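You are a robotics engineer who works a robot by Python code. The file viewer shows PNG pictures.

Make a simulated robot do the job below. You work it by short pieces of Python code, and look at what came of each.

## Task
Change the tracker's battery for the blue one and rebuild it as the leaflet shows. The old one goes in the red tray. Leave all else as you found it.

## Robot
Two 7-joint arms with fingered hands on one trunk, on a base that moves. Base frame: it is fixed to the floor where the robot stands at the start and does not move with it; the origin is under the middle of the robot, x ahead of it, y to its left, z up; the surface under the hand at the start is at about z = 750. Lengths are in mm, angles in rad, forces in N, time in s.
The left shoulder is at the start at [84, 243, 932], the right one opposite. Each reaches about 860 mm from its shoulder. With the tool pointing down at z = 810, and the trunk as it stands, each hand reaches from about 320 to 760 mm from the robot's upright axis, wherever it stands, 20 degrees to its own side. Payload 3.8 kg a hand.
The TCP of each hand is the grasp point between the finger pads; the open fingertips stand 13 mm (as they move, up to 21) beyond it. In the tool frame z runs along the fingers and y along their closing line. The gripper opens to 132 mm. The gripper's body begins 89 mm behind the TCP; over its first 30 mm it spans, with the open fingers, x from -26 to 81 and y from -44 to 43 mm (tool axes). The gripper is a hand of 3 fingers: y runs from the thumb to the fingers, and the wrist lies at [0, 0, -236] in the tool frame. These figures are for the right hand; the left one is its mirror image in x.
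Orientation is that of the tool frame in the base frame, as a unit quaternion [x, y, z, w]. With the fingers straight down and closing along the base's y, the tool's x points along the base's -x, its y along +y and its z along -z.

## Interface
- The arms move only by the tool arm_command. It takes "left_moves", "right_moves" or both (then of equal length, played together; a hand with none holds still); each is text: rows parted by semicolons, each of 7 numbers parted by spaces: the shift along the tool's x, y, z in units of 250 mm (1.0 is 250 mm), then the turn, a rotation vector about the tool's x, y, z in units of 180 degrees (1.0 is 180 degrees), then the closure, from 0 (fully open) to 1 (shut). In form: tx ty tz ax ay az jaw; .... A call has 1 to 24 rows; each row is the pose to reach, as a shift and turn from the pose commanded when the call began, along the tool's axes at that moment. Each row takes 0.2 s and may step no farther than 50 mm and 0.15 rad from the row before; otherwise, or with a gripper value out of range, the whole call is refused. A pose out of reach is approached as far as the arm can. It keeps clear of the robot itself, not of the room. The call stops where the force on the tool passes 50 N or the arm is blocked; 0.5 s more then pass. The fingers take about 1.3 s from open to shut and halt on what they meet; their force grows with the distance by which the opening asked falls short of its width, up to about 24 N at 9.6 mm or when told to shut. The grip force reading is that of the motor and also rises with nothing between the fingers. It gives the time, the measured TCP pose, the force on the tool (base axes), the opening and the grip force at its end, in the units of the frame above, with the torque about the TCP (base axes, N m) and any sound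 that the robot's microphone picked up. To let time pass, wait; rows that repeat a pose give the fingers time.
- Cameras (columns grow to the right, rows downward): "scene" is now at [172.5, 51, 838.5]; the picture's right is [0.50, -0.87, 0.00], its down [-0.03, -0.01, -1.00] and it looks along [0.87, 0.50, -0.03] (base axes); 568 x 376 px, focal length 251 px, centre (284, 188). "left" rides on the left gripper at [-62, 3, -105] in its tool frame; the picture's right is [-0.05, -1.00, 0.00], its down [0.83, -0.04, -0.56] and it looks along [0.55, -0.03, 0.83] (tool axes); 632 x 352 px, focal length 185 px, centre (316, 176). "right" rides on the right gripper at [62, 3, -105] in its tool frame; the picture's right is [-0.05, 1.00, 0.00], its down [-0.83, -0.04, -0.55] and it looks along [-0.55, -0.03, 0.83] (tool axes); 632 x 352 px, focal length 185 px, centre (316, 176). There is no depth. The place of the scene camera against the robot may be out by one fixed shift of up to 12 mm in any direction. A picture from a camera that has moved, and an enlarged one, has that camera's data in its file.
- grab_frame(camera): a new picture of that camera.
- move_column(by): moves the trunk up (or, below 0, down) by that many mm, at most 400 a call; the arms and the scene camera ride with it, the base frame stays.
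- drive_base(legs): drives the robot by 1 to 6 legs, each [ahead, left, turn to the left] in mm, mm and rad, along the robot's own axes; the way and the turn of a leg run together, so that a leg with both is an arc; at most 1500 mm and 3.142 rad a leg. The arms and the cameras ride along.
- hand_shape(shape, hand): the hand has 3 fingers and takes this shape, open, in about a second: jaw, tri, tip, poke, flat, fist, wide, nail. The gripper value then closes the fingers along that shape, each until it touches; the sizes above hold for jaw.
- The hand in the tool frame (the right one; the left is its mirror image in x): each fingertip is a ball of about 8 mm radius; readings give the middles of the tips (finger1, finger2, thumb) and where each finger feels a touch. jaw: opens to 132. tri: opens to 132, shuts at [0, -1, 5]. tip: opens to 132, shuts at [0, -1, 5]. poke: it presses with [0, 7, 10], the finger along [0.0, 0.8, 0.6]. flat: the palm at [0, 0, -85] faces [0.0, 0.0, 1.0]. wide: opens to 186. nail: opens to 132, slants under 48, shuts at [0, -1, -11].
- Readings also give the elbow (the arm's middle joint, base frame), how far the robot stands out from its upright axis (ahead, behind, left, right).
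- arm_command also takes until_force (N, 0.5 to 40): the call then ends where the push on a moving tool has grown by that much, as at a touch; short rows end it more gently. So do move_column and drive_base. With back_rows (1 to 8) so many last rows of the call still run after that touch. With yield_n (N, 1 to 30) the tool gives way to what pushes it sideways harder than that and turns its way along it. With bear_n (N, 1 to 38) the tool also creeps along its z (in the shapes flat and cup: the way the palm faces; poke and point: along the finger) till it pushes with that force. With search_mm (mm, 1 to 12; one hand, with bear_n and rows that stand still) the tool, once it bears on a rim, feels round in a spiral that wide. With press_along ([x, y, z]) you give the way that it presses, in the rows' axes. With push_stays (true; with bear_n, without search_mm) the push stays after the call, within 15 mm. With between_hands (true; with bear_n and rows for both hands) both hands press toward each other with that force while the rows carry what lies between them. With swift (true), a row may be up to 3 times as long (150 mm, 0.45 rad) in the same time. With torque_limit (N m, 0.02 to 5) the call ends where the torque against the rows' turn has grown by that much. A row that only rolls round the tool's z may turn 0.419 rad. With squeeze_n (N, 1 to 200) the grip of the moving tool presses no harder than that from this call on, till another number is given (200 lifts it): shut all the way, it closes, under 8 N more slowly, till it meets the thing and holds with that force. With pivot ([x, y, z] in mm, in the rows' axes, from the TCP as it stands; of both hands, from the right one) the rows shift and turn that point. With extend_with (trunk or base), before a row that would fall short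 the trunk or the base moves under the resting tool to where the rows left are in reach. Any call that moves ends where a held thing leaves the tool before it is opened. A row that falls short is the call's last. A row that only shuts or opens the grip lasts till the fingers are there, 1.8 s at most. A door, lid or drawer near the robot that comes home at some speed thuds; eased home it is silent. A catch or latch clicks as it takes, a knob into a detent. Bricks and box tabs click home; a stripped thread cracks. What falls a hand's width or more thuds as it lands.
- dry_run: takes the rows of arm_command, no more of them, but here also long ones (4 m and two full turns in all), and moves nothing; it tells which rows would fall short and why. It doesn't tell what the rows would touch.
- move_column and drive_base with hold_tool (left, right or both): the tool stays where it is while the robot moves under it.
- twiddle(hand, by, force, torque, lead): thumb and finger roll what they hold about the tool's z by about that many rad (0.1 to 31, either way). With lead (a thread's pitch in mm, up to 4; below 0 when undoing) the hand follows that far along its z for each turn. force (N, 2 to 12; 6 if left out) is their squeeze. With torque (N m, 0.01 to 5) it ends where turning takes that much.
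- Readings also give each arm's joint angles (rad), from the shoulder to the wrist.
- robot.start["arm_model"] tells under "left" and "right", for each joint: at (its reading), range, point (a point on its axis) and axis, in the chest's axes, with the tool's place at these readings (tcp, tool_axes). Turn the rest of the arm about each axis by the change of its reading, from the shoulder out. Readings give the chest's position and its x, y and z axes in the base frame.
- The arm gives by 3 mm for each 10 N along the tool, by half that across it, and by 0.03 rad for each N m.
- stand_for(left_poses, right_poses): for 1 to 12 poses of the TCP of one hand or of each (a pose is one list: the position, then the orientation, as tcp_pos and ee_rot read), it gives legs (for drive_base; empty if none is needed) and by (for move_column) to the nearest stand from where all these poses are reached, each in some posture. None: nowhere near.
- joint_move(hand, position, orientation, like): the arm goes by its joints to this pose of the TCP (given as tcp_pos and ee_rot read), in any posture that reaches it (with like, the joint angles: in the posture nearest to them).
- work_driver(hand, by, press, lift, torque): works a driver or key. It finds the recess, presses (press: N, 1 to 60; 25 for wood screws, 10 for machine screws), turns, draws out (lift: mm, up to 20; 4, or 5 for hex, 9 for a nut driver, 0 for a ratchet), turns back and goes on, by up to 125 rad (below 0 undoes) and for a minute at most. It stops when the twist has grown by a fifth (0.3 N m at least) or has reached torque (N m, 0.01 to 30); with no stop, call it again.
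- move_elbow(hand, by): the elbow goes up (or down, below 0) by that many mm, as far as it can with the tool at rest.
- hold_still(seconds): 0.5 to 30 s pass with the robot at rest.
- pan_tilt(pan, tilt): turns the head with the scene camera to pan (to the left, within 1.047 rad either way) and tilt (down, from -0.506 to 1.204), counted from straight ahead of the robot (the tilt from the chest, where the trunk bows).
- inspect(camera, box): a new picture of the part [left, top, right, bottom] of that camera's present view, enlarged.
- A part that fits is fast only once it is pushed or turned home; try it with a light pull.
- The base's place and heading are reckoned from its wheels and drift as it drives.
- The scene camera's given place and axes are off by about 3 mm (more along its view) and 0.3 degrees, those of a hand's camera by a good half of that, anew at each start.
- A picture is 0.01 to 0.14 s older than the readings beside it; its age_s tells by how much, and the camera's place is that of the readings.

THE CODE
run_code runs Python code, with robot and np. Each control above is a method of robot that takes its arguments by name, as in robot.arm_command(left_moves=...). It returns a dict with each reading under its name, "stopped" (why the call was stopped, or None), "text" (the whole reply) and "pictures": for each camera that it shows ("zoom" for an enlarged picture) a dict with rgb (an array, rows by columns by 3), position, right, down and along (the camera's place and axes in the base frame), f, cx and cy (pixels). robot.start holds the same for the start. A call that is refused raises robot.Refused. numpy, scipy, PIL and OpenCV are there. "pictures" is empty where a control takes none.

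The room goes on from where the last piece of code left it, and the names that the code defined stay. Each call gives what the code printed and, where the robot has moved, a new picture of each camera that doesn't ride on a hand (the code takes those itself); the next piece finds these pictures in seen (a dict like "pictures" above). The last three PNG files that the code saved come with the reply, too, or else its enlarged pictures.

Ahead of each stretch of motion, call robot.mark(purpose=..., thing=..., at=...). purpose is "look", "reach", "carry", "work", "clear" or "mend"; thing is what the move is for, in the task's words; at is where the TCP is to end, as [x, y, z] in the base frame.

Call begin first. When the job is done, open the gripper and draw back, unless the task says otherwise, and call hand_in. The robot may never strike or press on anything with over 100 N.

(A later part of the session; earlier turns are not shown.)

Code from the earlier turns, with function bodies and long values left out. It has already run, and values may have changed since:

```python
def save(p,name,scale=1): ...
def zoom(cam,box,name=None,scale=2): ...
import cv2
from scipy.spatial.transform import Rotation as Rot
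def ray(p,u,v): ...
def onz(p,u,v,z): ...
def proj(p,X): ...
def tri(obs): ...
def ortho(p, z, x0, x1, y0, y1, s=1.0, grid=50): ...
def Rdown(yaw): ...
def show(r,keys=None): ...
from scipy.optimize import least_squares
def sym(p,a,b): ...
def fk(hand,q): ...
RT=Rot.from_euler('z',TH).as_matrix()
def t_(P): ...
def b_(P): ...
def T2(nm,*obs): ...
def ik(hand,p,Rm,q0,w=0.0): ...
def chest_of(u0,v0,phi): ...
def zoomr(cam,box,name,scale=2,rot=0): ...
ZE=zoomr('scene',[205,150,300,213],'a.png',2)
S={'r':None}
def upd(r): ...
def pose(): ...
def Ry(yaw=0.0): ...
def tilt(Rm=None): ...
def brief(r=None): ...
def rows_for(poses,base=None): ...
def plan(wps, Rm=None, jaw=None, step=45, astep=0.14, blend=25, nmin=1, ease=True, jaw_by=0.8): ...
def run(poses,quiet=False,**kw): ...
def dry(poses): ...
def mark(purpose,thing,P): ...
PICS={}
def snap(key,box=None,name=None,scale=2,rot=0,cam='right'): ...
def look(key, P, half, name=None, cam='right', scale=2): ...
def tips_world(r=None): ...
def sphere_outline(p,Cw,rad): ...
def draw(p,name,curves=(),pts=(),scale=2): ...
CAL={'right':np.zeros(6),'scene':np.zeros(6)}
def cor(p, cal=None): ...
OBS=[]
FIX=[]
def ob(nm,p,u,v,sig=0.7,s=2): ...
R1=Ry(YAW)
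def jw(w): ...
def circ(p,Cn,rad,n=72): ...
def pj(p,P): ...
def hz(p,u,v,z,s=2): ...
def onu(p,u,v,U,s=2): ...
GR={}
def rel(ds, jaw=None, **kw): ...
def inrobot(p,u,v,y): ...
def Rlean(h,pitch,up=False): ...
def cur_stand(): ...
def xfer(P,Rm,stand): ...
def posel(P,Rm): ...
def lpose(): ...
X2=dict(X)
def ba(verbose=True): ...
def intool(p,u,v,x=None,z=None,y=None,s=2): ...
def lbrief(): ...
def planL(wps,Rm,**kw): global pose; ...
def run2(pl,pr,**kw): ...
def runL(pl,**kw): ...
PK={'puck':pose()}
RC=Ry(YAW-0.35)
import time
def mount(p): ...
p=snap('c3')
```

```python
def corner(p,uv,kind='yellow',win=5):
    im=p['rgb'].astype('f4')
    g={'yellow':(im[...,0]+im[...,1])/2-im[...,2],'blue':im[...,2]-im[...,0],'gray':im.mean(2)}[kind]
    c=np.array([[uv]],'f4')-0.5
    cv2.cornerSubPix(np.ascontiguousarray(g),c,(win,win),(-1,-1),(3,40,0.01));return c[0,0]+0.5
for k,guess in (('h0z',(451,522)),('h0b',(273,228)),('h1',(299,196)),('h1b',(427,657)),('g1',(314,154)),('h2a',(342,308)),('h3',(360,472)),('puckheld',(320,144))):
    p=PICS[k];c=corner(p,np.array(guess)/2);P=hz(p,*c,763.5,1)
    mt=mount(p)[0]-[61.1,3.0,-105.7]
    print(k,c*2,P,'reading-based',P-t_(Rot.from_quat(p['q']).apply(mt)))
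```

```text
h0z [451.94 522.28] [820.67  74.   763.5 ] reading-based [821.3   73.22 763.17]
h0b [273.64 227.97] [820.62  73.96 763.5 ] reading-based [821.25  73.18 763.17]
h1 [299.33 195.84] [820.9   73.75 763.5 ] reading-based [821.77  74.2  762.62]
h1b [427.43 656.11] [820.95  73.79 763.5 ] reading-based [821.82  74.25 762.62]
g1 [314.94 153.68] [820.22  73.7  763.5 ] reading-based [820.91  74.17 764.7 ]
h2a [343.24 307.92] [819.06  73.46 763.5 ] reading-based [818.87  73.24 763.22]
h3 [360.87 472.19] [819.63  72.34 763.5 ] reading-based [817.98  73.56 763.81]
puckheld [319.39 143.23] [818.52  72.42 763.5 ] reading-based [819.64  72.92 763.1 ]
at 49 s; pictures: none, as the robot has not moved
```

```python
p0,Rm0=pose()
d=RC.apply([-1.0,0.5,0])+[0,0,-2.4]
run([(p0+d,Rm0,jw(34)),(p0+d,Rm0,1.0)],squeeze_n=20)
GR['cap']=pose();GR['cap_pic']=look('capheld',[870,171.3,820],34,'a.png');lbrief()
```

```text
t 51.1 P [866.11 170.68 824.  ] rot [   3.    2. -338.] F [-0.3 -0.5  1. ] T [ 0.03 -0.   -0.01] w 9.5 gf 19.9 stop None
    right_fingertips: [[11.8, 12.0, 4.9], [-11.9, 11.2, 4.7], [0.3, -11.5, 3.8]]
    right_touch: [[6.5, 9.3, 4.6], [-7.4, 8.2, 4.8], [-0.1, -6.6, 4.6]]
    right_joint angles: [1.679, 0.698, -1.429, 0.827, 1.655, -1.365, 1.189]
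    right joints allow a turn about the tool's z of: [1.745, -4.189]
t 51.1 L [843.92 135.13 814.4 ] tips [[855.9, 118.7, 815.7], [863.3, 141.7, 816.4], [853.9, 131.1, 832.0]] F [ 2.9 -0.7 12.7] q [1.417, 0.113, -1.278, 1.082, 0.117, -0.634, 1.168] touch [[-9.2, 9.0, 10.7], [9.9, 9.0, 10.4], None] stop None chest [143.1, 200.2, 1142.4] head [-0.899, 0.401]
at 51 s; pictures: scene, a.png
```

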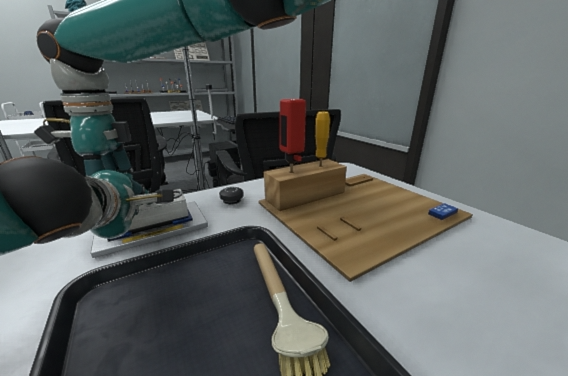

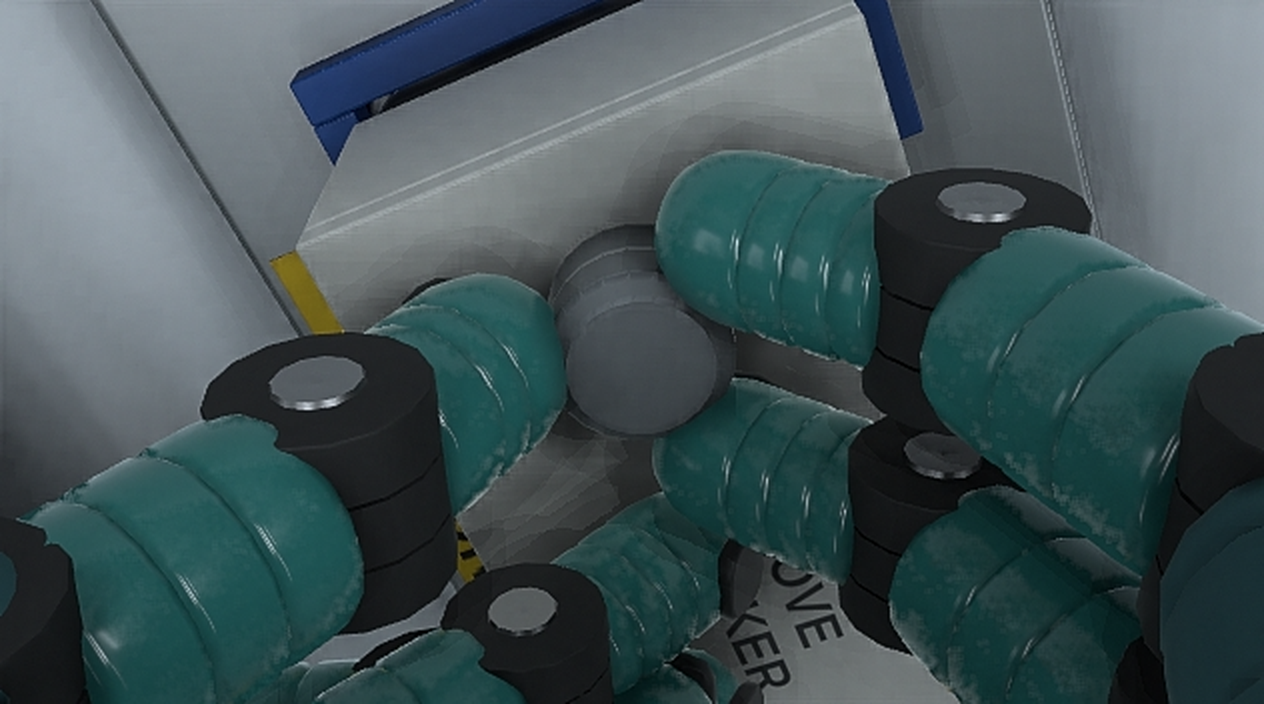

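```python
mark('work','small cap, pulled off',GR['cap'][0]+[0,0,12])
rel([[0,0,2],[0,0,4],[0,0,6],[0,0,9],[0,0,13]],until_force=16);lbrief()
GR['cap_pic2']=look('capheld2',[870,171.3,822],34,'a.png')
```

```text
t 52.6 P [867.87 170.23 838.2 ] rot [   3.    2. -338.] F [-0.3  0.7  1. ] T [ 0.01  0.03 -0.01] w 10.0 gf 19.9 stop None
    right_fingertips: [[11.8, 12.0, 4.9], [-11.7, 11.1, 4.0], [0.3, -11.0, 2.8]]
    right_touch: [[7.5, 9.9, 6.0], [-7.1, 9.5, 4.3], [0.4, -6.5, 2.4]]
    right_joint angles: [1.705, 0.709, -1.457, 0.831, 1.688, -1.37, 1.187]
    right joints allow a turn about the tool's z of: [1.745, -4.189]
    heard: pop
t 52.6 L [844.33 135.08 814.5 ] tips [[856.3, 118.6, 815.8], [863.7, 141.7, 816.5], [854.3, 131.0, 832.1]] F [ 3.3  0.3 11.8] q [1.415, 0.11, -1.279, 1.077, 0.117, -0.628, 1.168] touch [[-9.1, 7.5, 10.1], [8.6, 9.1, 10.2], None] stop None chest [142.8, 199.8, 1143.2] head [-0.899, 0.401]
at 53 s; pictures: scene, a.png
```

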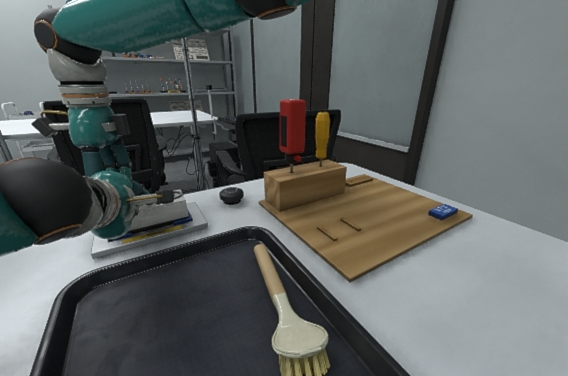

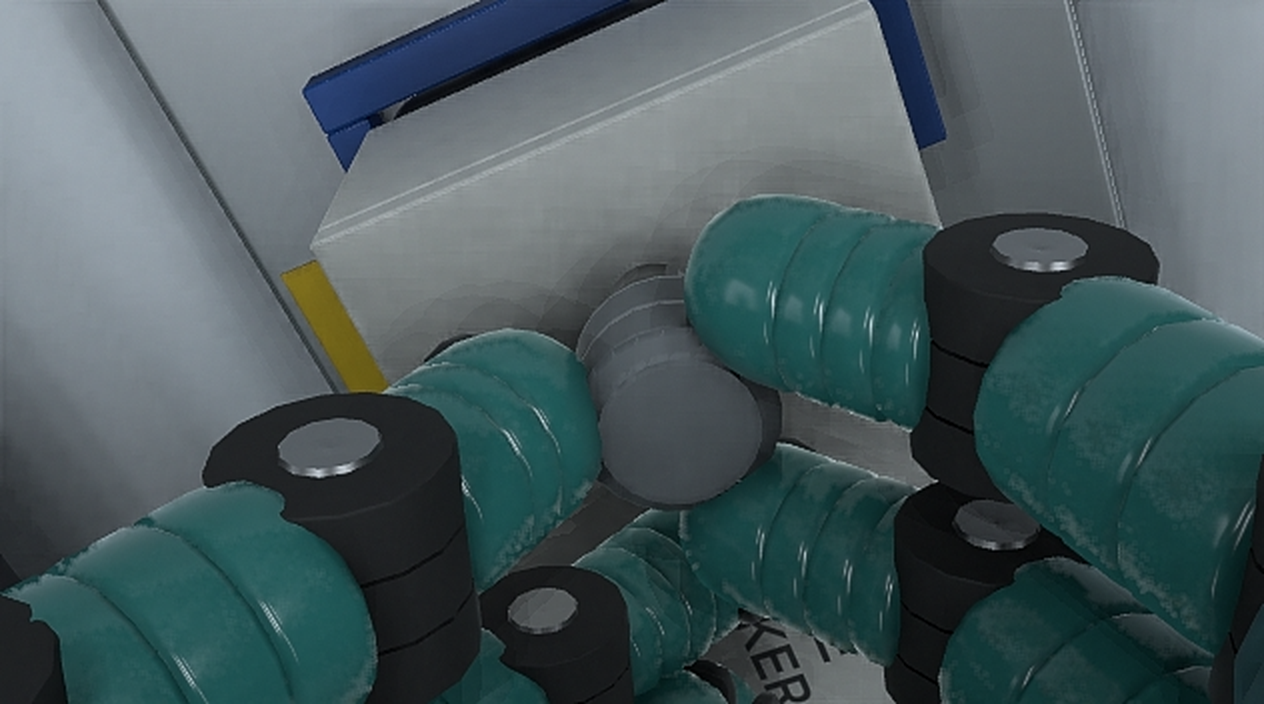

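```python
mark('carry','small cap',[822,-55,765])
p0,Rl0=lpose()
pl=planL([p0+[-3,1,22],[760,185,870],[680,270,905]],Rlean(-0.25,0.55,True),step=40,nmin=7)
pr=plan([[870,171,875],[870,135,890]],R1,1.0,nmin=len(pl),blend=30)
run2(pl,pr)
p=snap('s1a',[255,30,385,103],'a.png');p=look('s1b',[871.5,79,812],36,'b.png');p=snap('s1s',[95,178,200,248],'c.png',cam='scene')
```

```text
t 54.7 L [678.09 273.73 901.5 ] tips [[691.1, 258.0, 901.7], [701.2, 280.4, 904.2], [690.4, 270.3, 920.8]] F [ 0.6  0.1 -0.4] q [1.304, 0.754, -1.21, 2.133, 0.26, -1.112, 1.196] touch None stop None chest [143.2, 200.2, 1143.4] head [-0.899, 0.401]
t 54.7 P [870.11 136.25 888.5 ] rot [ 4. -2. 12.] F [ 0.2  0.8 -0.2] T [ 0.    0.01 -0.05] w 10.0 gf 20.0 stop None
    right_fingertips: [[11.8, 12.0, 4.9], [-11.7, 11.1, 4.0], [0.3, -11.0, 2.8]]
    right_touch: [[7.8, 8.7, 4.7], [-6.6, 8.8, 4.7], [0.2, -6.2, 2.5]]
    right_joint angles: [1.744, 0.853, -1.414, 0.981, 1.682, -1.449, 0.855]
    left joints allow a turn about the tool's z of: [5.934, -3.142]
    right joints allow a turn about the tool's z of: [2.094, -3.84]
at 55 s; pictures: scene, a.png, b.png, c.png
```

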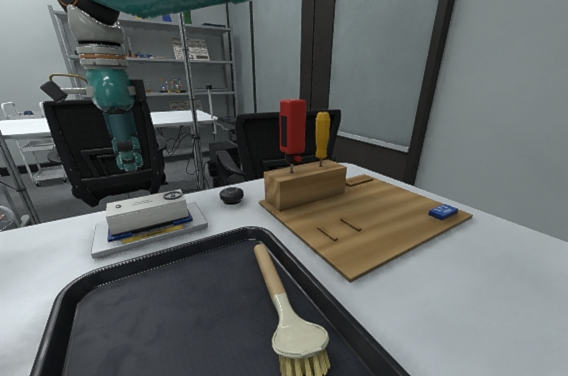

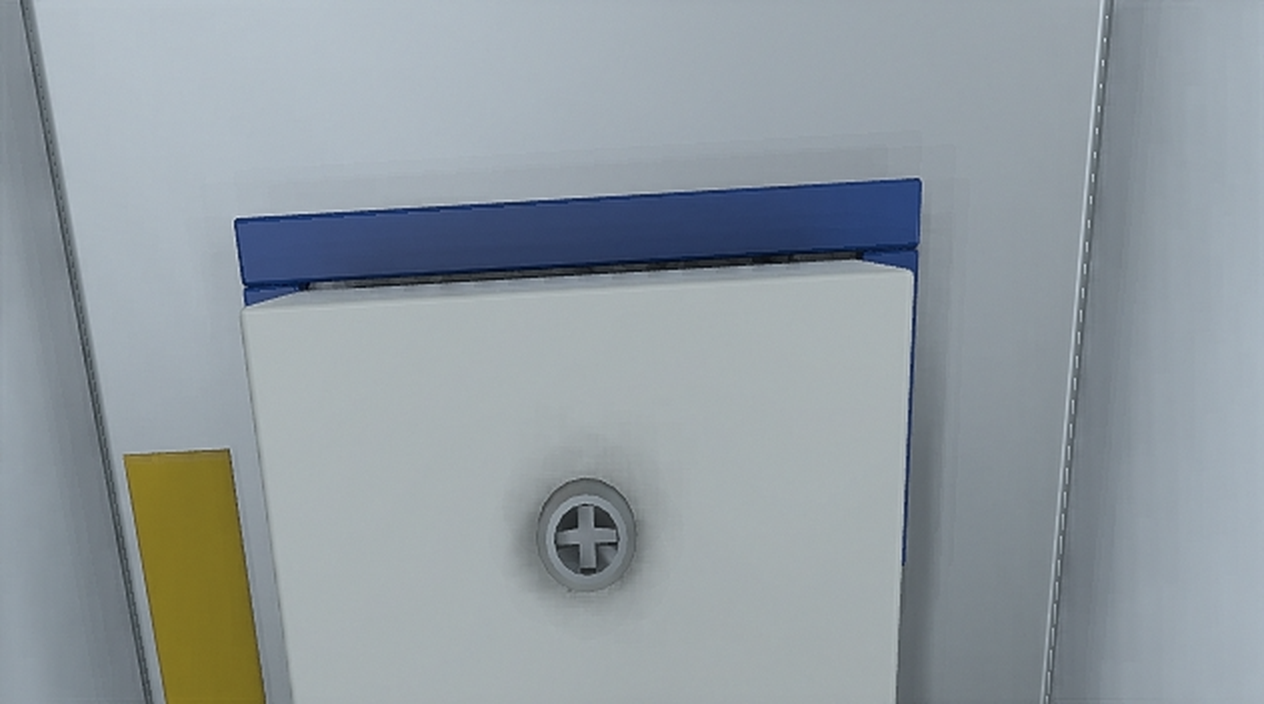

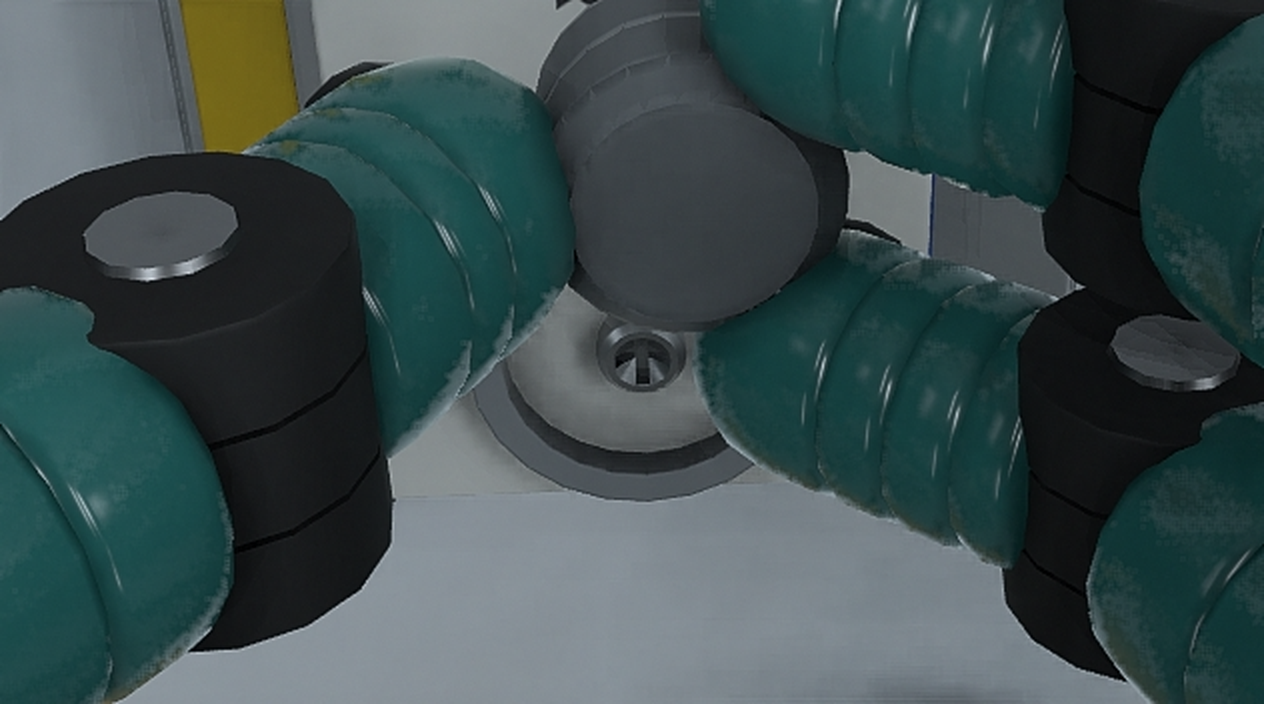

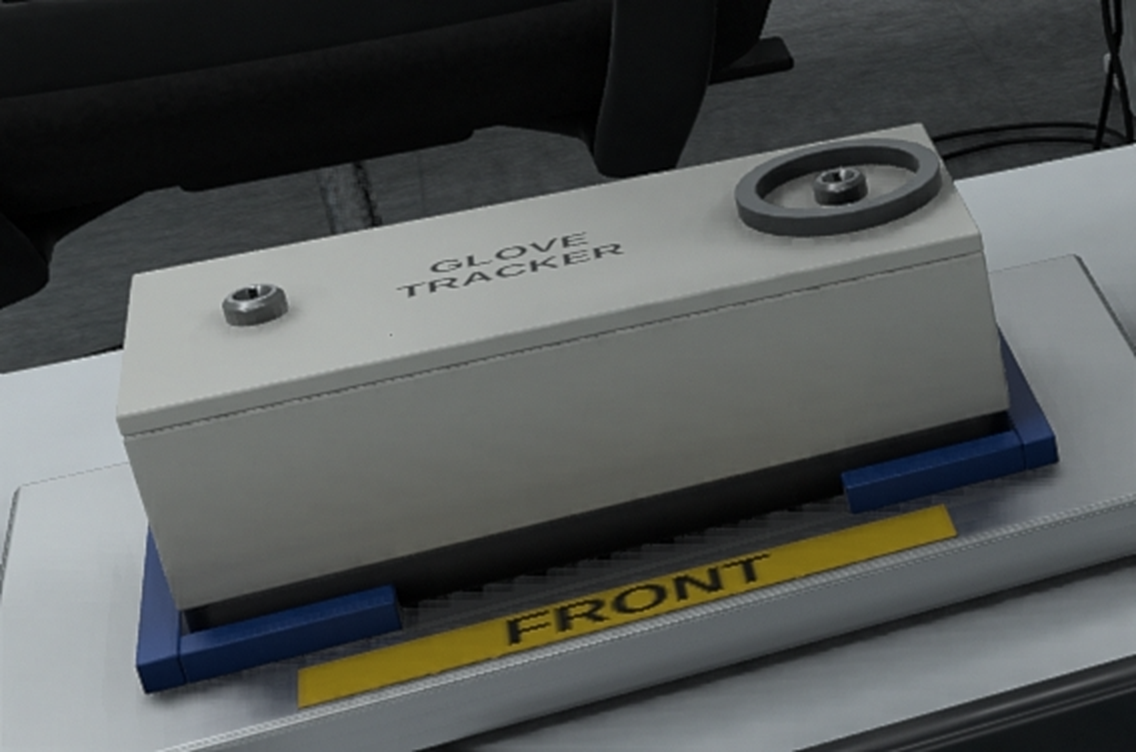

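```python
print(hz(PICS['s1a'],587,540,813),hz(PICS['s1b'],642,361,813),hz(PICS['s1a'],242,311,809.7),hz(PICS['s1a'],913,270,809.7))
print(hz(PICS['s1a'],124,456,763.5),hz(PICS['s1a'],234,219,769.5),hz(PICS['s1a'],921,179,769.5))
MT=np.array([61.1,3.0,-105.7]);MR=Rot.from_rotvec(np.array([-453.0,-475.6,1570.8])/1000)
def campose(p=None):
    p=p or robot.grab_frame(camera='right')['pictures']['right']
    Rm=Rot.from_matrix(np.array([p['right'],p['down'],p['along']]).T)*MR.inv()
    return t_(np.array(p['position'])-Rm.apply(MT)),Rot.from_matrix(RT.T)*Rm
def readpose():
    r=S['r'];return t_(r['right_tcp_pos']),Rot.from_matrix(RT.T)*Rot.from_quat(r['right_ee_rot'])
def pose():
    r=S['r']
    if r.get('_avg') is None:
        (p1,R1_),(p2,R2_)=readpose(),campose()
        r['_avg']=((p1+p2)/2,R1_*Rot.from_rotvec((R1_.inv()*R2_).as_rotvec()/2))
    return r['_avg'][0].copy(),r['_avg'][1]
def brief(r=None):
    r=r or S['r'];p,Rm=pose()
    print('t',r['t'],'P',p,'(read',readpose()[0],') rot',(tilt()*1000).round(0),'F',t_(r['right_wrist_force']).round(1),'T',t_(r['right_ft_torque']).round(2),'w',r['right_grip_width'],'gf',r['right_finger_force'])
    known=('t:','left_','left joints','right joints','right_tcp','right_ee','right_wrist_force:','right_ft_torque:','right_grip_w','right_finger_force','right_shape','right_elbow','trunk','robot x','stands','chest','head')
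    for l in r['text'].split('\n'):
        if not l.startswith(known): print('   ',l)
run(plan([[850,10,865],[822,-55,830],[822,-55,773]],R1,1.0,blend=50))
rel([[0,0,-4],[0,0,-7],[0,0,-10],[0,0,-12]],until_force=2.5)
PK['cap']=pose();look('cappk',pose()[0]+[0,0,-5],25,'a.png')
```

```text
[870.07 169.68 813.  ] [871.37  76.27 813.  ] [840.87 188.25 809.7 ] [898.78 189.26 809.7 ]
[818.01 173.02 763.5 ] [834.66 194.79 769.5 ] [905.35 195.78 769.5 ]
t 56.8 P [822.49 -57.8  777.31] (read [822.04 -57.88 777.9 ] ) rot [-3.  6. 11.] F [0.2 0.2 0.2] T [ 0.01  0.03 -0.03] w 9.9 gf 20.1
    right_fingertips: [[11.8, 12.0, 4.9], [-11.7, 11.1, 4.0], [0.3, -11.0, 2.8]]
    right_touch: [[7.5, 8.9, 5.2], [-6.7, 9.0, 4.1], [-0.2, -5.1, 3.0]]
    right_joint angles: [1.424, 1.299, -1.466, 1.408, 1.653, -1.147, 0.777]
t 58.4 P [821.77 -55.83 763.71] (read [821.31 -56.43 763.6 ] ) rot [-3.  4. 11.] F [-0.9 -0.3  0.6] T [-0.01 -0.01  0.02] w 8.4 gf 19.6
    right_fingertips: [[11.8, 12.0, 4.9], [-12.3, 11.2, 5.1], [0.3, -11.0, 2.8]]
    right_touch: [[8.0, 8.8, 4.5], [-6.7, 8.9, 4.3], [-0.9, -4.8, 2.5]]
    right_joint angles: [1.403, 1.279, -1.466, 1.391, 1.642, -1.127, 0.777]
    stopped in row 4 (right hand): the force on the tool changed by as much as was asked; the commanded pose now lies on the row's line, as far along as the tool got
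at 58 s; pictures: scene, a.png
```

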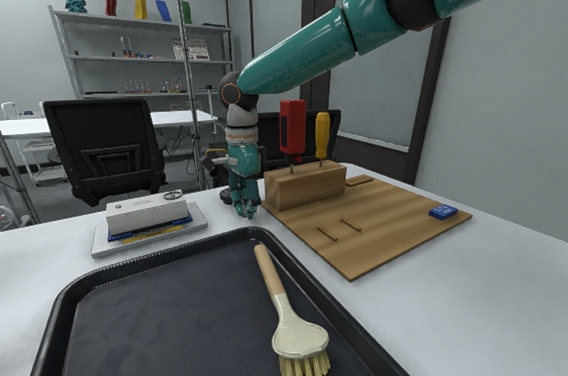

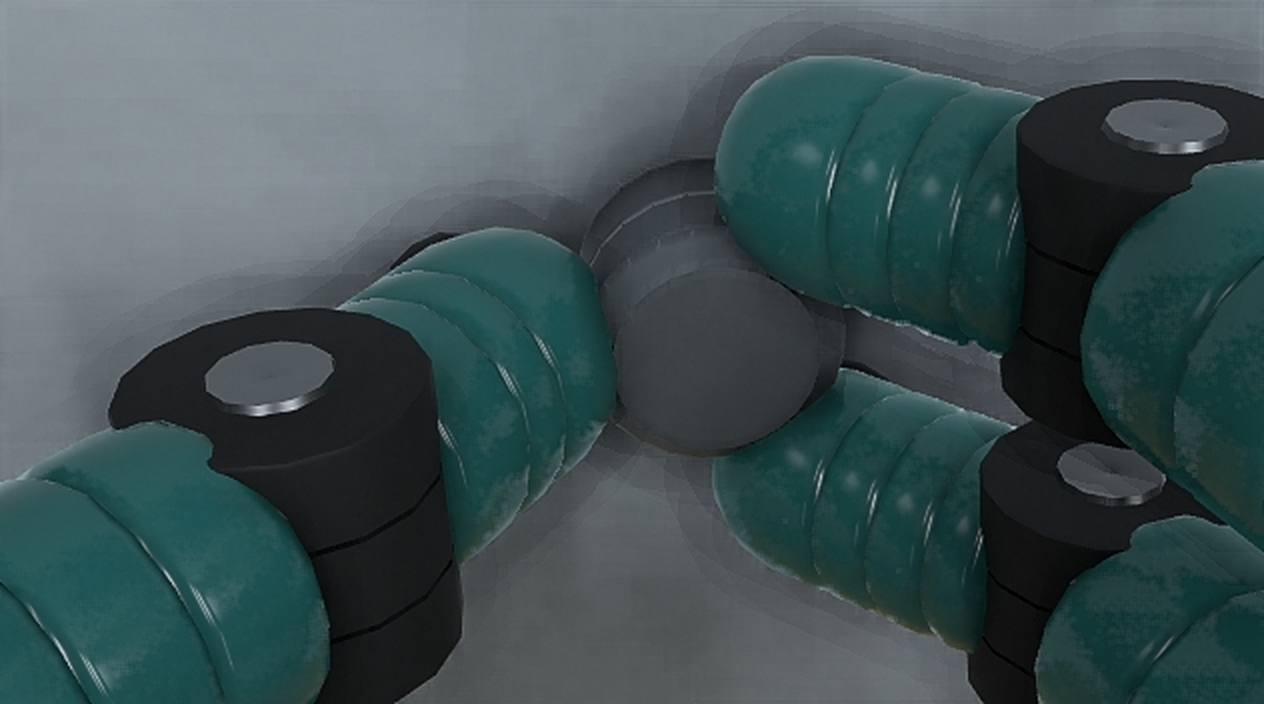

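```python
import re,ast
def _drytips(d,hand='right'):
    j=S['jaw'] if hand=='right' else 0
    t=robot.dry_run(**{hand+'_moves':'%.6f %.6f %.6f 0 0 0 %.4f'%(*(np.array(d)/250),j)})['text']
    m=re.search(hand+r' fingertips at the last pose[^:]*: (\[\[.*\]\])',t);return np.array(ast.literal_eval(m.group(1)))
def sync(rot=False):
    if rot:
        cols=[(_drytips(np.eye(3)[i]*900)-_drytips(-np.eye(3)[i]*900)).mean(0)/1800 for i in range(3)]
        U,_,Vt=np.linalg.svd(np.array(cols).T);S['cR']=Rot.from_matrix(RT.T@U@Vt)
    Rb=Rot.from_matrix(RT)*S['cR'];tips=np.array(S['r']['right_fingertips']);rs=np.random.RandomState(1);est=[]
    for i in range(5):
        d=rs.uniform(-1,1,3);est.append((_drytips(d)-Rb.apply(tips+d)).mean(0))
    S['cP']=t_(np.mean(est,0))
def cmd(): return S['cP'].copy(),S['cR']
t0=time.time();sync(True);print(time.time()-t0,cmd()[0],tilt(cmd()[1])*1000,pose()[0])
meas=pose
def plan(wps,Rm=None,jaw=None,step=45,astep=0.14,blend=25,nmin=1,ease=True,jaw_by=0.8,base=None,j0=None):
    p0,Rm0=base or cmd();Rm=Rm0 if Rm is None else Rm;j0=S['jaw'] if j0 is None else j0;jaw=j0 if jaw is None else jaw
    P=[p0]+[np.asarray(w,float) for w in wps];dense=[P[0]]
    for i in range(1,len(P)-1):
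        a,b,c=P[i-1],P[i],P[i+1];la,lb=np.linalg.norm(b-a),np.linalg.norm(c-b)
        k=min(blend,la/2,lb/2)
        if k<1e-3: continue
        s,e=b+(a-b)*k/la,b+(c-b)*k/lb
        for t in np.linspace(0,1,9): dense.append((1-t)**2*s+2*t*(1-t)*b+t*t*e)
    dense.append(P[-1]);dense=np.array(dense)
    s=np.r_[0,np.cumsum(np.linalg.norm(np.diff(dense,axis=0),axis=1))];Ltot=max(s[-1],1e-6)
    rv=(Rm0.inv()*Rm).as_rotvec();ang=np.linalg.norm(rv);n=nmin
    while True:
        w=np.ones(n)
        if ease and n>=3: w[0]=.45;w[-1]=.35
        if ease and n>=6: w[0]=.35;w[1]=.75;w[-2]=.6;w[-1]=.22
        w/=w.sum()
        if w.max()*Ltot<=step and w.max()*ang<=astep: break
        n+=1
    out=[]
    for f in np.cumsum(w):
        p=np.array([np.interp(f*Ltot,s,dense[:,k]) for k in range(3)])
        out.append((p,Rm0*Rot.from_rotvec(rv*f),j0+(jaw-j0)*min(1,f/jaw_by)))
    return out
def planL(wps,Rm,**kw): return plan(wps,Rm,0.0,base=lpose(),j0=0.0,**kw)
def after(r,last,kw):
    S['jaw']=last[2];upd(r)
    if r['stopped'] or any(k in kw for k in('bear_n','yield_n','search_mm','pivot','back_rows')) or 'short' in r['text']: sync(True)
    else: S['cP'],S['cR']=np.array(last[0],float),last[1]
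def run(poses,quiet=False,**kw):
    assert len(poses)<=24,len(poses)
    r=robot.arm_command(right_moves=rows_for(poses,cmd()),**kw);after(r,poses[-1],kw)
    if not quiet: brief();print('    cmd',cmd()[0],'meas-cmd',meas()[0]-cmd()[0])
    return r
def run2(pl,pr,**kw):
    assert len(pl)==len(pr)<=24,(len(pl),len(pr))
    r=robot.arm_command(left_moves=rows_for(pl,lpose()),right_moves=rows_for(pr,cmd()),**kw);after(r,pr[-1],kw);lbrief();brief();print('    cmd',cmd()[0],'meas-cmd',meas()[0]-cmd()[0]);return r
def rel(ds,jaw=None,**kw):
    p0,Rm0=cmd();j=S['jaw'] if jaw is None else jaw
    return run([(p0+np.asarray(d,float),Rm0,j) for d in ds],**kw)
def dry(poses): print(len(poses),robot.dry_run(right_moves=rows_for(poses,cmd()))['text'].split('\n')[0])
mark('clear','small cap',[822,-56,800])
p0,Rm0=cmd()
run([(p0,Rm0,jw(32))],quiet=True)
mark('reach','electric driver',[826,-168,1010])
run(plan([[822,-56,820],[826,-70,1010]],R1,jw(66),blend=40))
snap('d0',None,'a.png');look('d0z',[826,-168,915],95,'b.png');snap('d0s',[235,90,365,176],'c.png',cam='scene')
```

```text
5.306536436080933 [822.08 -56.36 762.88] [-2.41  1.05 12.34] [821.77 -55.83 763.71]
t 62.0 P [ 828.41  -71.25 1009.57] (read [ 829.2   -71.49 1009.8 ] ) rot [ 1.  1. 14.] F [ 0.2 -0.2 -0.3] T [ 0.01 -0.01 -0.02] w 65.1 gf 0.0
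    right_fingertips: [[12.5, 39.9, 5.1], [-12.2, 40.3, 4.8], [0.2, -42.3, 4.6]]
    right_joint angles: [1.772, 1.491, -1.307, 1.447, 1.784, -1.634, 0.728]
    cmd [ 826.  -70. 1010.] meas-cmd [ 2.41 -1.25 -0.43]
at 62 s; pictures: scene, a.png, b.png, c.png
```

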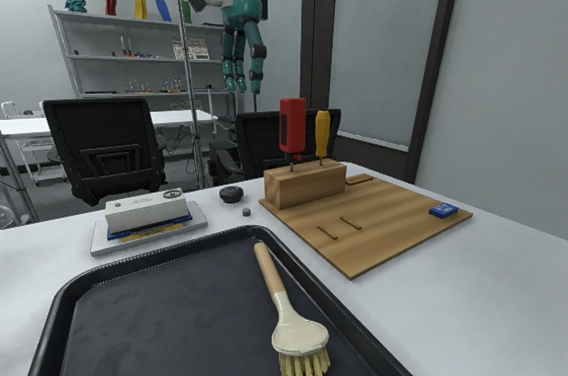

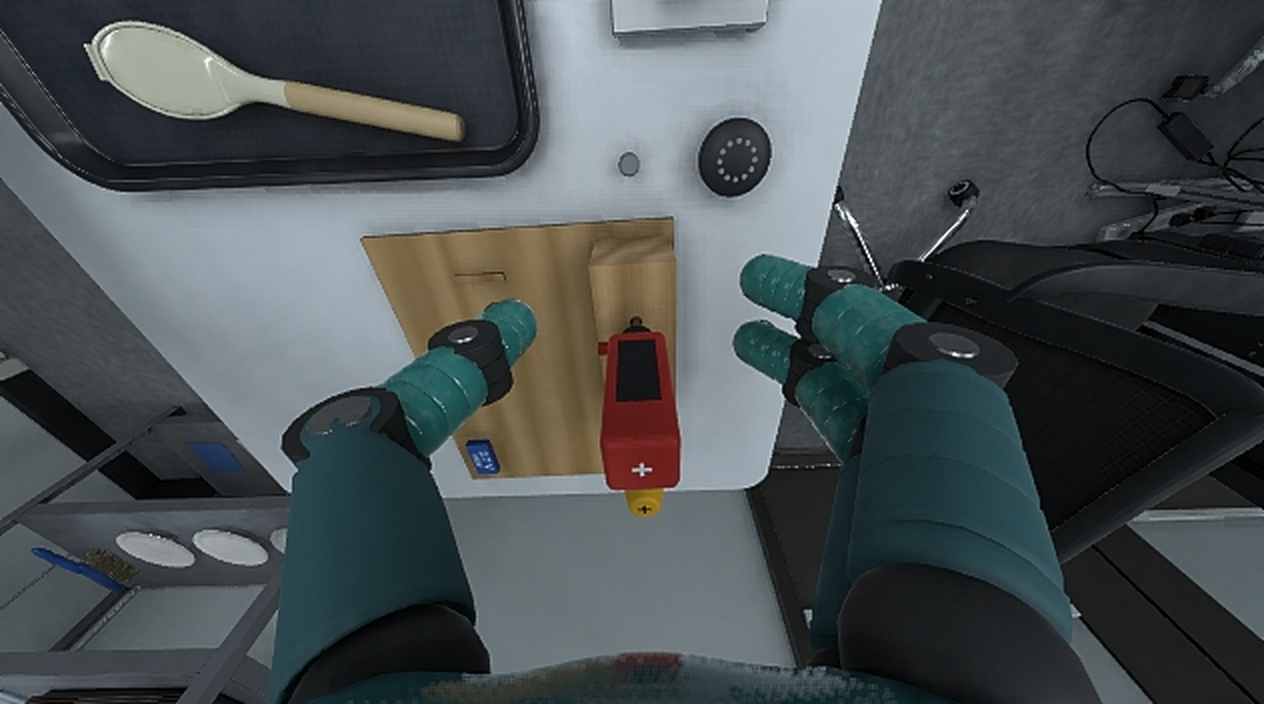

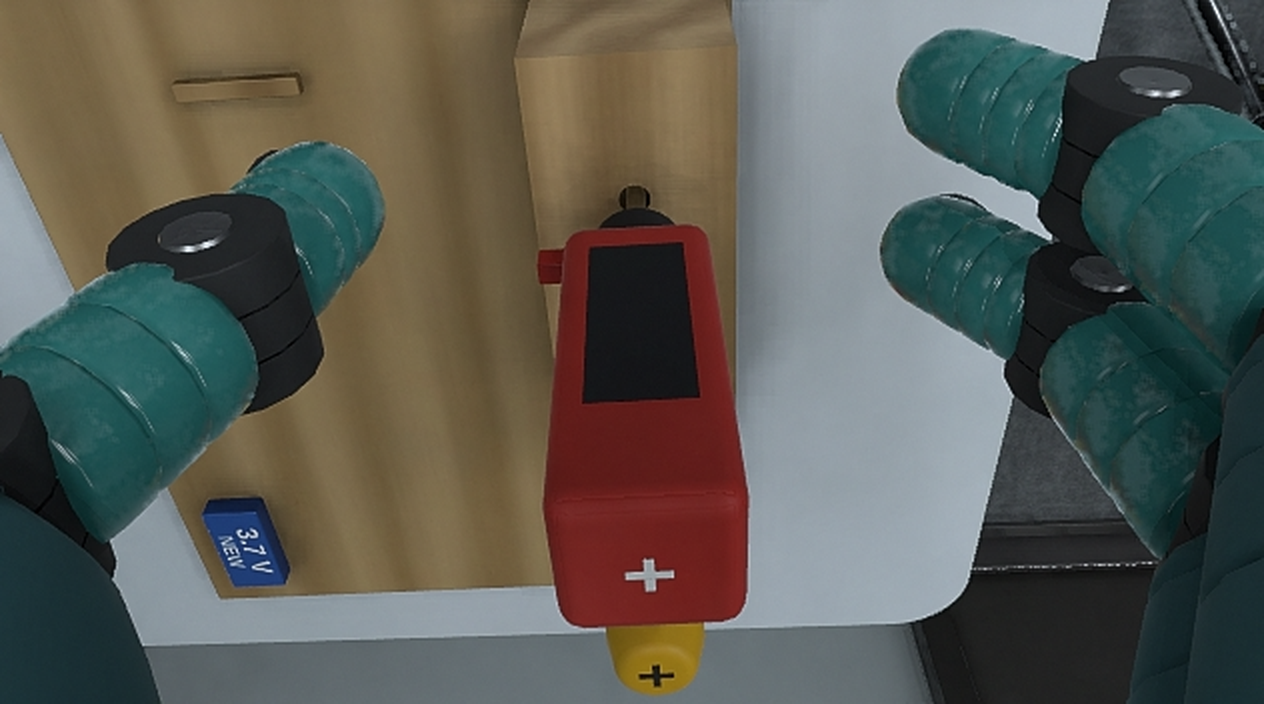

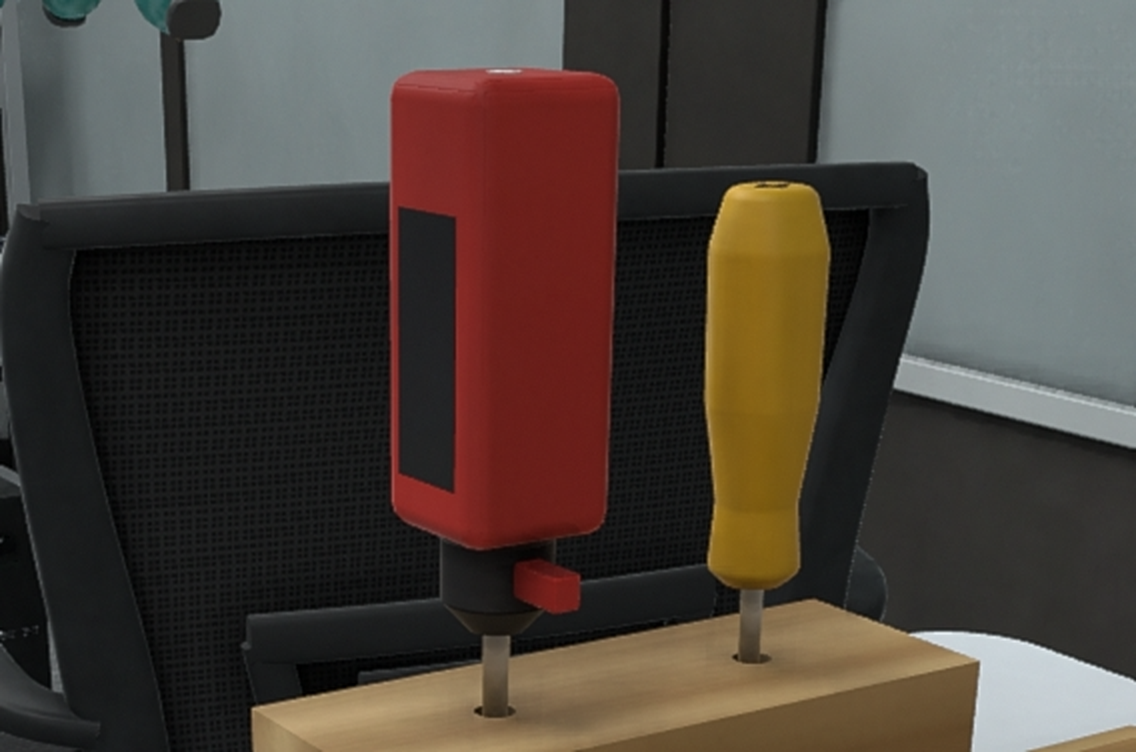

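```python
OBS=[o for o in OBS if not(o[1].get('old') and o[1]['cam']=='scene')]
FIX=[f for f in FIX if f[0]['cam']=='right']
# tracker points before (suffix none) and after the pulls (suffix 2)
ob('yelL1',PICS['s1a'],124,456);ob('yelL2',PICS['s1a'],230,450);ob('brFL',PICS['s1a'],234,219);ob('coverFL2',PICS['s1a'],242,311);ob('coverBL2',PICS['s1a'],913,270);ob('scrL',PICS['s1a'],587,540);ob('scrR',PICS['s1b'],642,361)
H=PICS['s1s']
for nm,u,v in (('coverFL2',116,417),('coverBL2',132,274),('brFL',136,667),('yelL1',298,709),('yelL2',298,670),('yelR1',956,535),('yelR2',945,504),('scrL',254,292),('scrR',839,176)): ob(nm,H,u,v)
ob('coverFL2',PICS['c1'],311,251,1.5);ob('coverFL2',PICS['c2'],315,243,1.5);ob('brFL',PICS['c1'],298,93,1.5);ob('brFL',PICS['c2'],309,75,1.5);ob('yelL1',PICS['c1'],273,280,1.5);ob('yelL1',PICS['c2'],289,251,1.5)
H=PICS['d0z'];G=PICS['d0s']
for nm,a,b in (('redtop',(650,575),(505,71)),('yeltop',(656,676),(771,184)),('redhole',(634,199),(495,711)),('padTF',(582,403),(456,216)),('padTB',(700,397),(398,207)),('padBF',(589,248),(454,493)),('padBB',(683,243),(399,474)),('blockFL',(515,59),(335,752)),('blockBL',(737,45),(252,707))):
    if nm!='blockFL': ob(nm,H,*a);ob(nm,G,*b)
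ob('padBF',PICS['h0c'],523,526);ob('padBB',PICS['h0c'],701,521);ob('padBF',PICS['h2c'],451,647)
PICS['h0c']['old']=True
# the puck's centre and the cap's centre in the tool, from the fingers' touches
def toolpt(p,x): return np.array(p['tcp'])+Rot.from_quat(p['q']).apply(x)
ZK={'coverFL':809.7,'coverBL':809.7,'coverFL2':809.7,'coverBL2':809.7}
def ba(verbose=True):
    names=sorted({o[0] for o in OBS});idx={n:i for i,n in enumerate(names)}
    X0=np.array([tri([(cor(o[1]),*o[2]) for o in OBS if o[0]==n])[0] for n in names]);cen=b_([873,80,0])
    gk=lambda p:(p['cam'],)+tuple(np.round(p['position'],1))
    groups=sorted({gk(o[1]) for o in OBS}|{gk(f[0]) for f in FIX});gi={g:i for i,g in enumerate(groups)};ng=len(groups)
    gs=np.array([[.55]*3+[1.5]*3 if g[0]=='right' else [.15]*3+[.3]*3 for g in groups]);K=np.array([1,1,1,.001,.001,.001])
    def f(x):
        nz=x[15:15+6*ng].reshape(ng,6);Xn=x[15+6*ng:].reshape(-1,3);cache={}
        Xo=Rot.from_euler('z',x[14]/1000).apply(Xn-cen)+cen+[x[12],x[13],0]
        def cc(p):
            if id(p) not in cache: cache[id(p)]=cor(p,{p['cam']:((x[:6] if p['cam']=='right' else x[6:12])+nz[gi[gk(p)]])*K})
            return cache[id(p)]
        res=[(proj(cc(p),(Xo if p.get('old') else Xn)[idx[n]])-uv)/s for n,p,uv,s in OBS]+[(proj(cc(p),W)-uv)/s for p,W,uv,s in FIX]
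        return np.r_[np.concatenate(res),[(Xn[idx[n]][2]-z)/.5 for n,z in ZK.items()],(nz/gs).ravel(),x[:3]/1.7,x[3:6]/3.5,x[6:9]/8,x[9:12]/6]
    s=least_squares(f,np.r_[np.zeros(15+6*ng),X0.ravel()]);x=s.x
    CAL['right']=x[:6]*K;CAL['scene']=x[6:12]*K
    X={n:t_(x[15+6*ng:].reshape(-1,3)[idx[n]]) for n in names}
    if verbose:
        print('cal',x[:15],'cost',s.cost);r_=s.fun[:2*len(OBS)].reshape(-1,2)
        for n in names: print(n,X[n],np.abs([r_[i] for i,o in enumerate(OBS) if o[0]==n]).max().round(1))
        print(s.fun[2*len(OBS):2*len(OBS)+2*len(FIX)+len(ZK)].round(1))
        for g,n_ in zip(groups,x[15:15+6*ng].reshape(ng,6)): print(g[0],n_)
    return X
X=ba()
```

```text
cal [-1.5   0.37  1.89 -6.19  3.36 -0.8   5.93 -5.63 -7.53 -0.24 -1.18 -6.43  0.87  2.36  1.95] cost 36.61499738624802
blockBL [ 860.4  -117.38  831.56] 0.3
brFL [835.04 195.19 769.44] 2.4
capTop [870.61 170.18 823.35] 1.1
coverBL [899.51 189.66 810.16] 0.5
coverBL2 [899.18 189.57 810.13] 0.6
coverFL [841.36 188.91 809.61] 1.2
coverFL2 [841.18 188.65 810.13] 0.7
padBB [ 840.16 -150.11  893.77] 0.9
padBF [ 814.29 -150.61  893.97] 0.3
padTB [ 840.59 -150.04  957.58] 0.3
padTF [ 814.54 -150.48  958.14] 0.1
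puckTop [871.57  77.72 841.15] 2.0
redhole [ 826.99 -171.09  831.51] 0.5
redtop [ 828.34 -171.46  988.06] 0.2
scrL [870.4  170.08 814.51] 0.6
scrR [871.54  77.69 815.07] 0.1
yelL1 [818.44 173.57 763.98] 1.3
yelL2 [830.43 173.76 764.1 ] 0.5
yelR1 [819.34  73.35 765.04] 0.7
yelR2 [831.31  73.34 764.87] 1.1
yeltop [ 829.05 -252.16  958.91] 0.3
[ 1.6 -0.1  0.8  0.7 -2.9 -0.  -0.2  0.9  0.9  0.9]
right [ 0.36  0.38 -0.13 -0.79  0.66 -1.08]
right [-0.08  0.12  0.47  0.98  0.29  0.31]
right [ 0.14 -0.16 -0.03  0.17  0.16  0.18]
right [-0.02 -0.43 -0.09  0.63 -0.02  0.11]
right [-0.46  0.13 -0.05 -0.31 -0.59 -0.23]
right [ 0.13  0.36  0.08 -1.34 -0.13  0.45]
right [-0.34 -0.73  0.02  0.52 -0.1  -0.04]
right [ 0.11  0.36 -0.08 -1.    0.34  0.15]
scene [-0.01 -0.01  0.    0.01 -0.03  0.01]
scene [ 0.02  0.02 -0.03 -0.03  0.01 -0.05]
scene [-0.01 -0.01  0.03  0.01  0.02  0.03]
at 62 s; pictures: none, as the robot has not moved
```

```python
RD=Ry(0.018)
mark('reach','electric driver',[828,-171.3,905])
run(plan([[828,-171.3,1022],[828,-171.3,918]],RD,jw(62),blend=22,step=35))
look('d1z',[828,-171,905],60,'b.png');p=snap('d1s',[235,85,365,171],'c.png',cam='scene')
```

```text
t 63.9 P [ 827.6  -171.96  917.2 ] (read [ 827.46 -172.06  917.3 ] ) rot [-1.  1. 13.] F [-0.1  0.8 -0.5] T [0.   0.   0.01] w 63.2 gf 0.0
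    right_fingertips: [[12.5, 39.9, 5.1], [-12.2, 39.1, 5.4], [-0.3, -41.1, 3.8]]
    right_joint angles: [1.529, 1.63, -1.365, 1.438, 1.794, -1.389, 0.51]
    cmd [ 828.  -171.3  918. ] meas-cmd [-0.4  -0.66 -0.8 ]
at 64 s; pictures: scene, b.png, c.png
```

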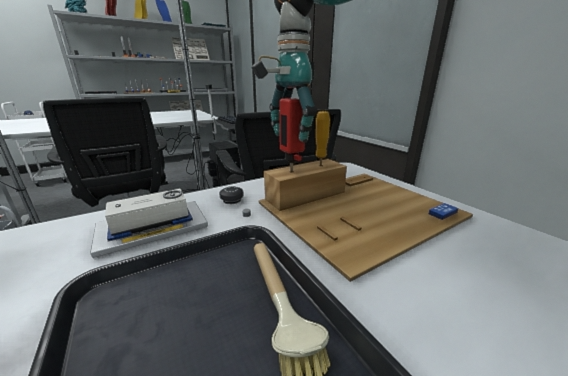

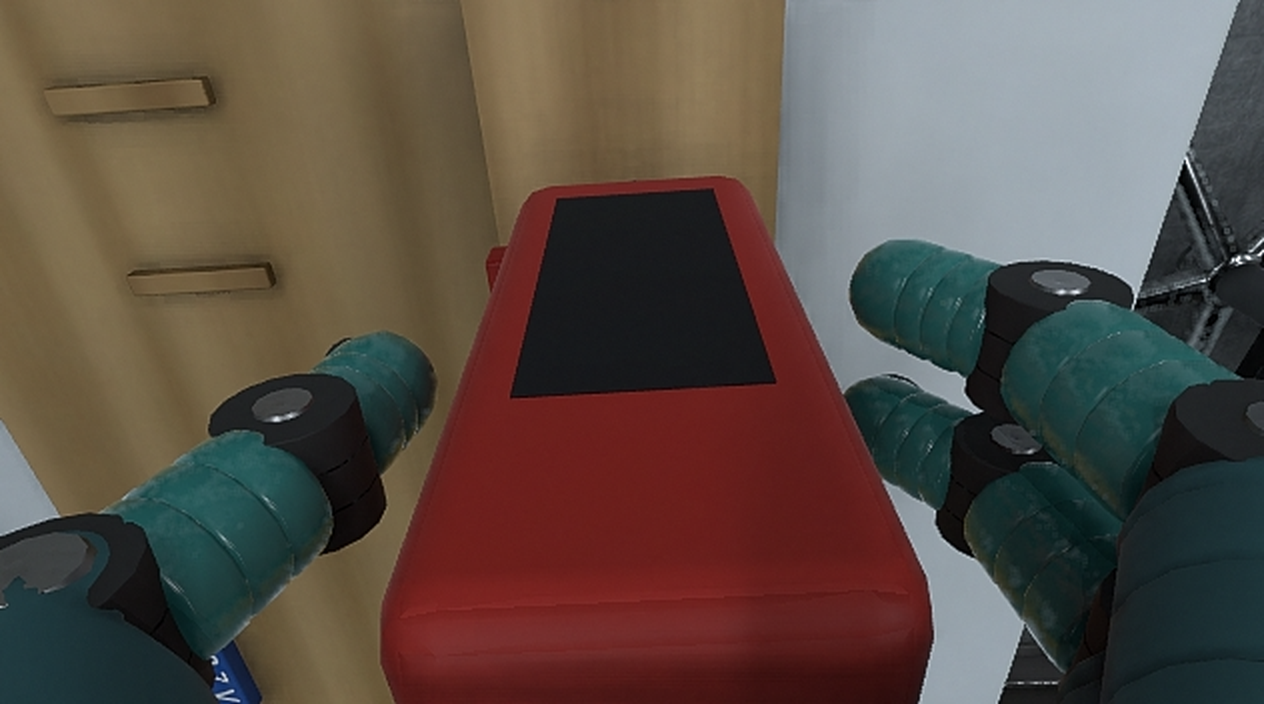

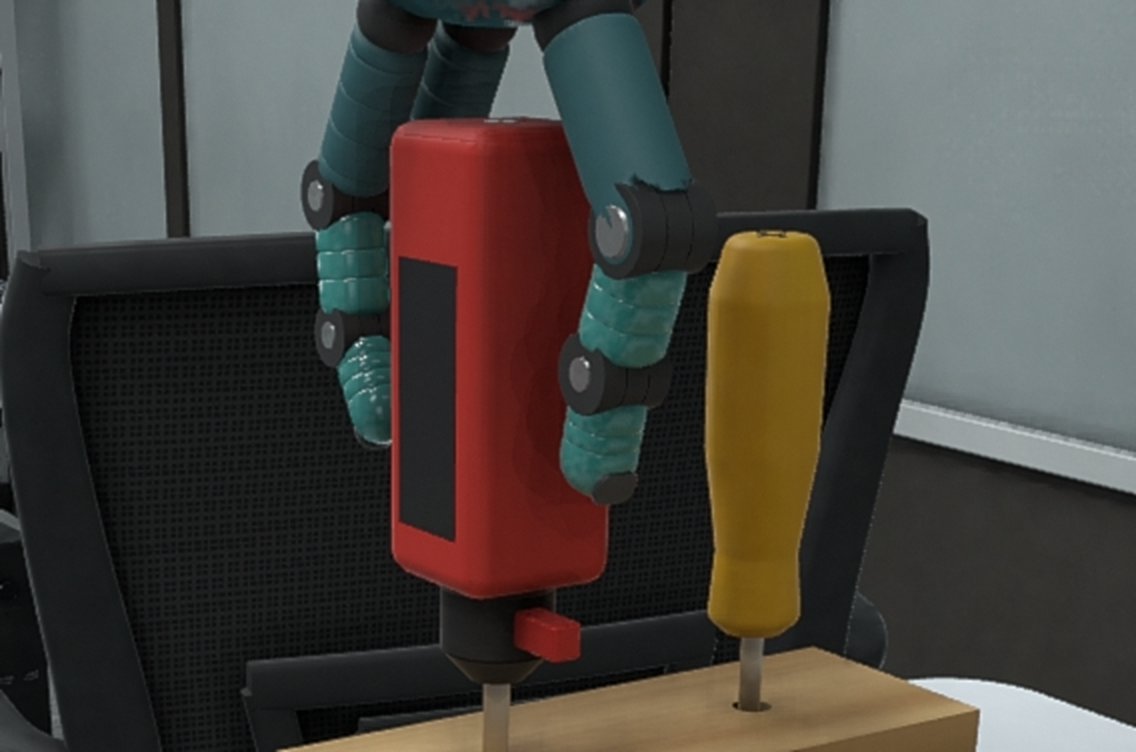

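```python
rel([[0,0.4,0.5]],jaw=1.0,squeeze_n=200)
GR['drv']=meas();GR['drv_cmd']=cmd()
look('d2z',[828,-171,905],60,'b.png');p=snap('d2s',[235,90,365,176],'c.png',cam='scene')
```

```text
t 65.4 P [ 827.63 -170.68  918.24] (read [ 828.19 -170.41  918.  ] ) rot [-0.  1. 13.] F [-0.3 -0.7 -0.6] T [-0.01 -0.03  0.01] w 36.9 gf 24.2
    right_fingertips: [[12.3, 25.6, 4.9], [-12.4, 27.4, 5.5], [0.1, -26.4, 4.4]]
    right_touch: [[11.0, 21.7, 4.9], [-12.2, 21.0, 5.5], [-0.4, -20.7, 4.5]]
    right_joint angles: [1.531, 1.63, -1.363, 1.438, 1.794, -1.391, 0.51]
    cmd [ 828.  -170.9  918.5] meas-cmd [-0.37  0.22 -0.26]
at 65 s; pictures: scene, b.png, c.png
```

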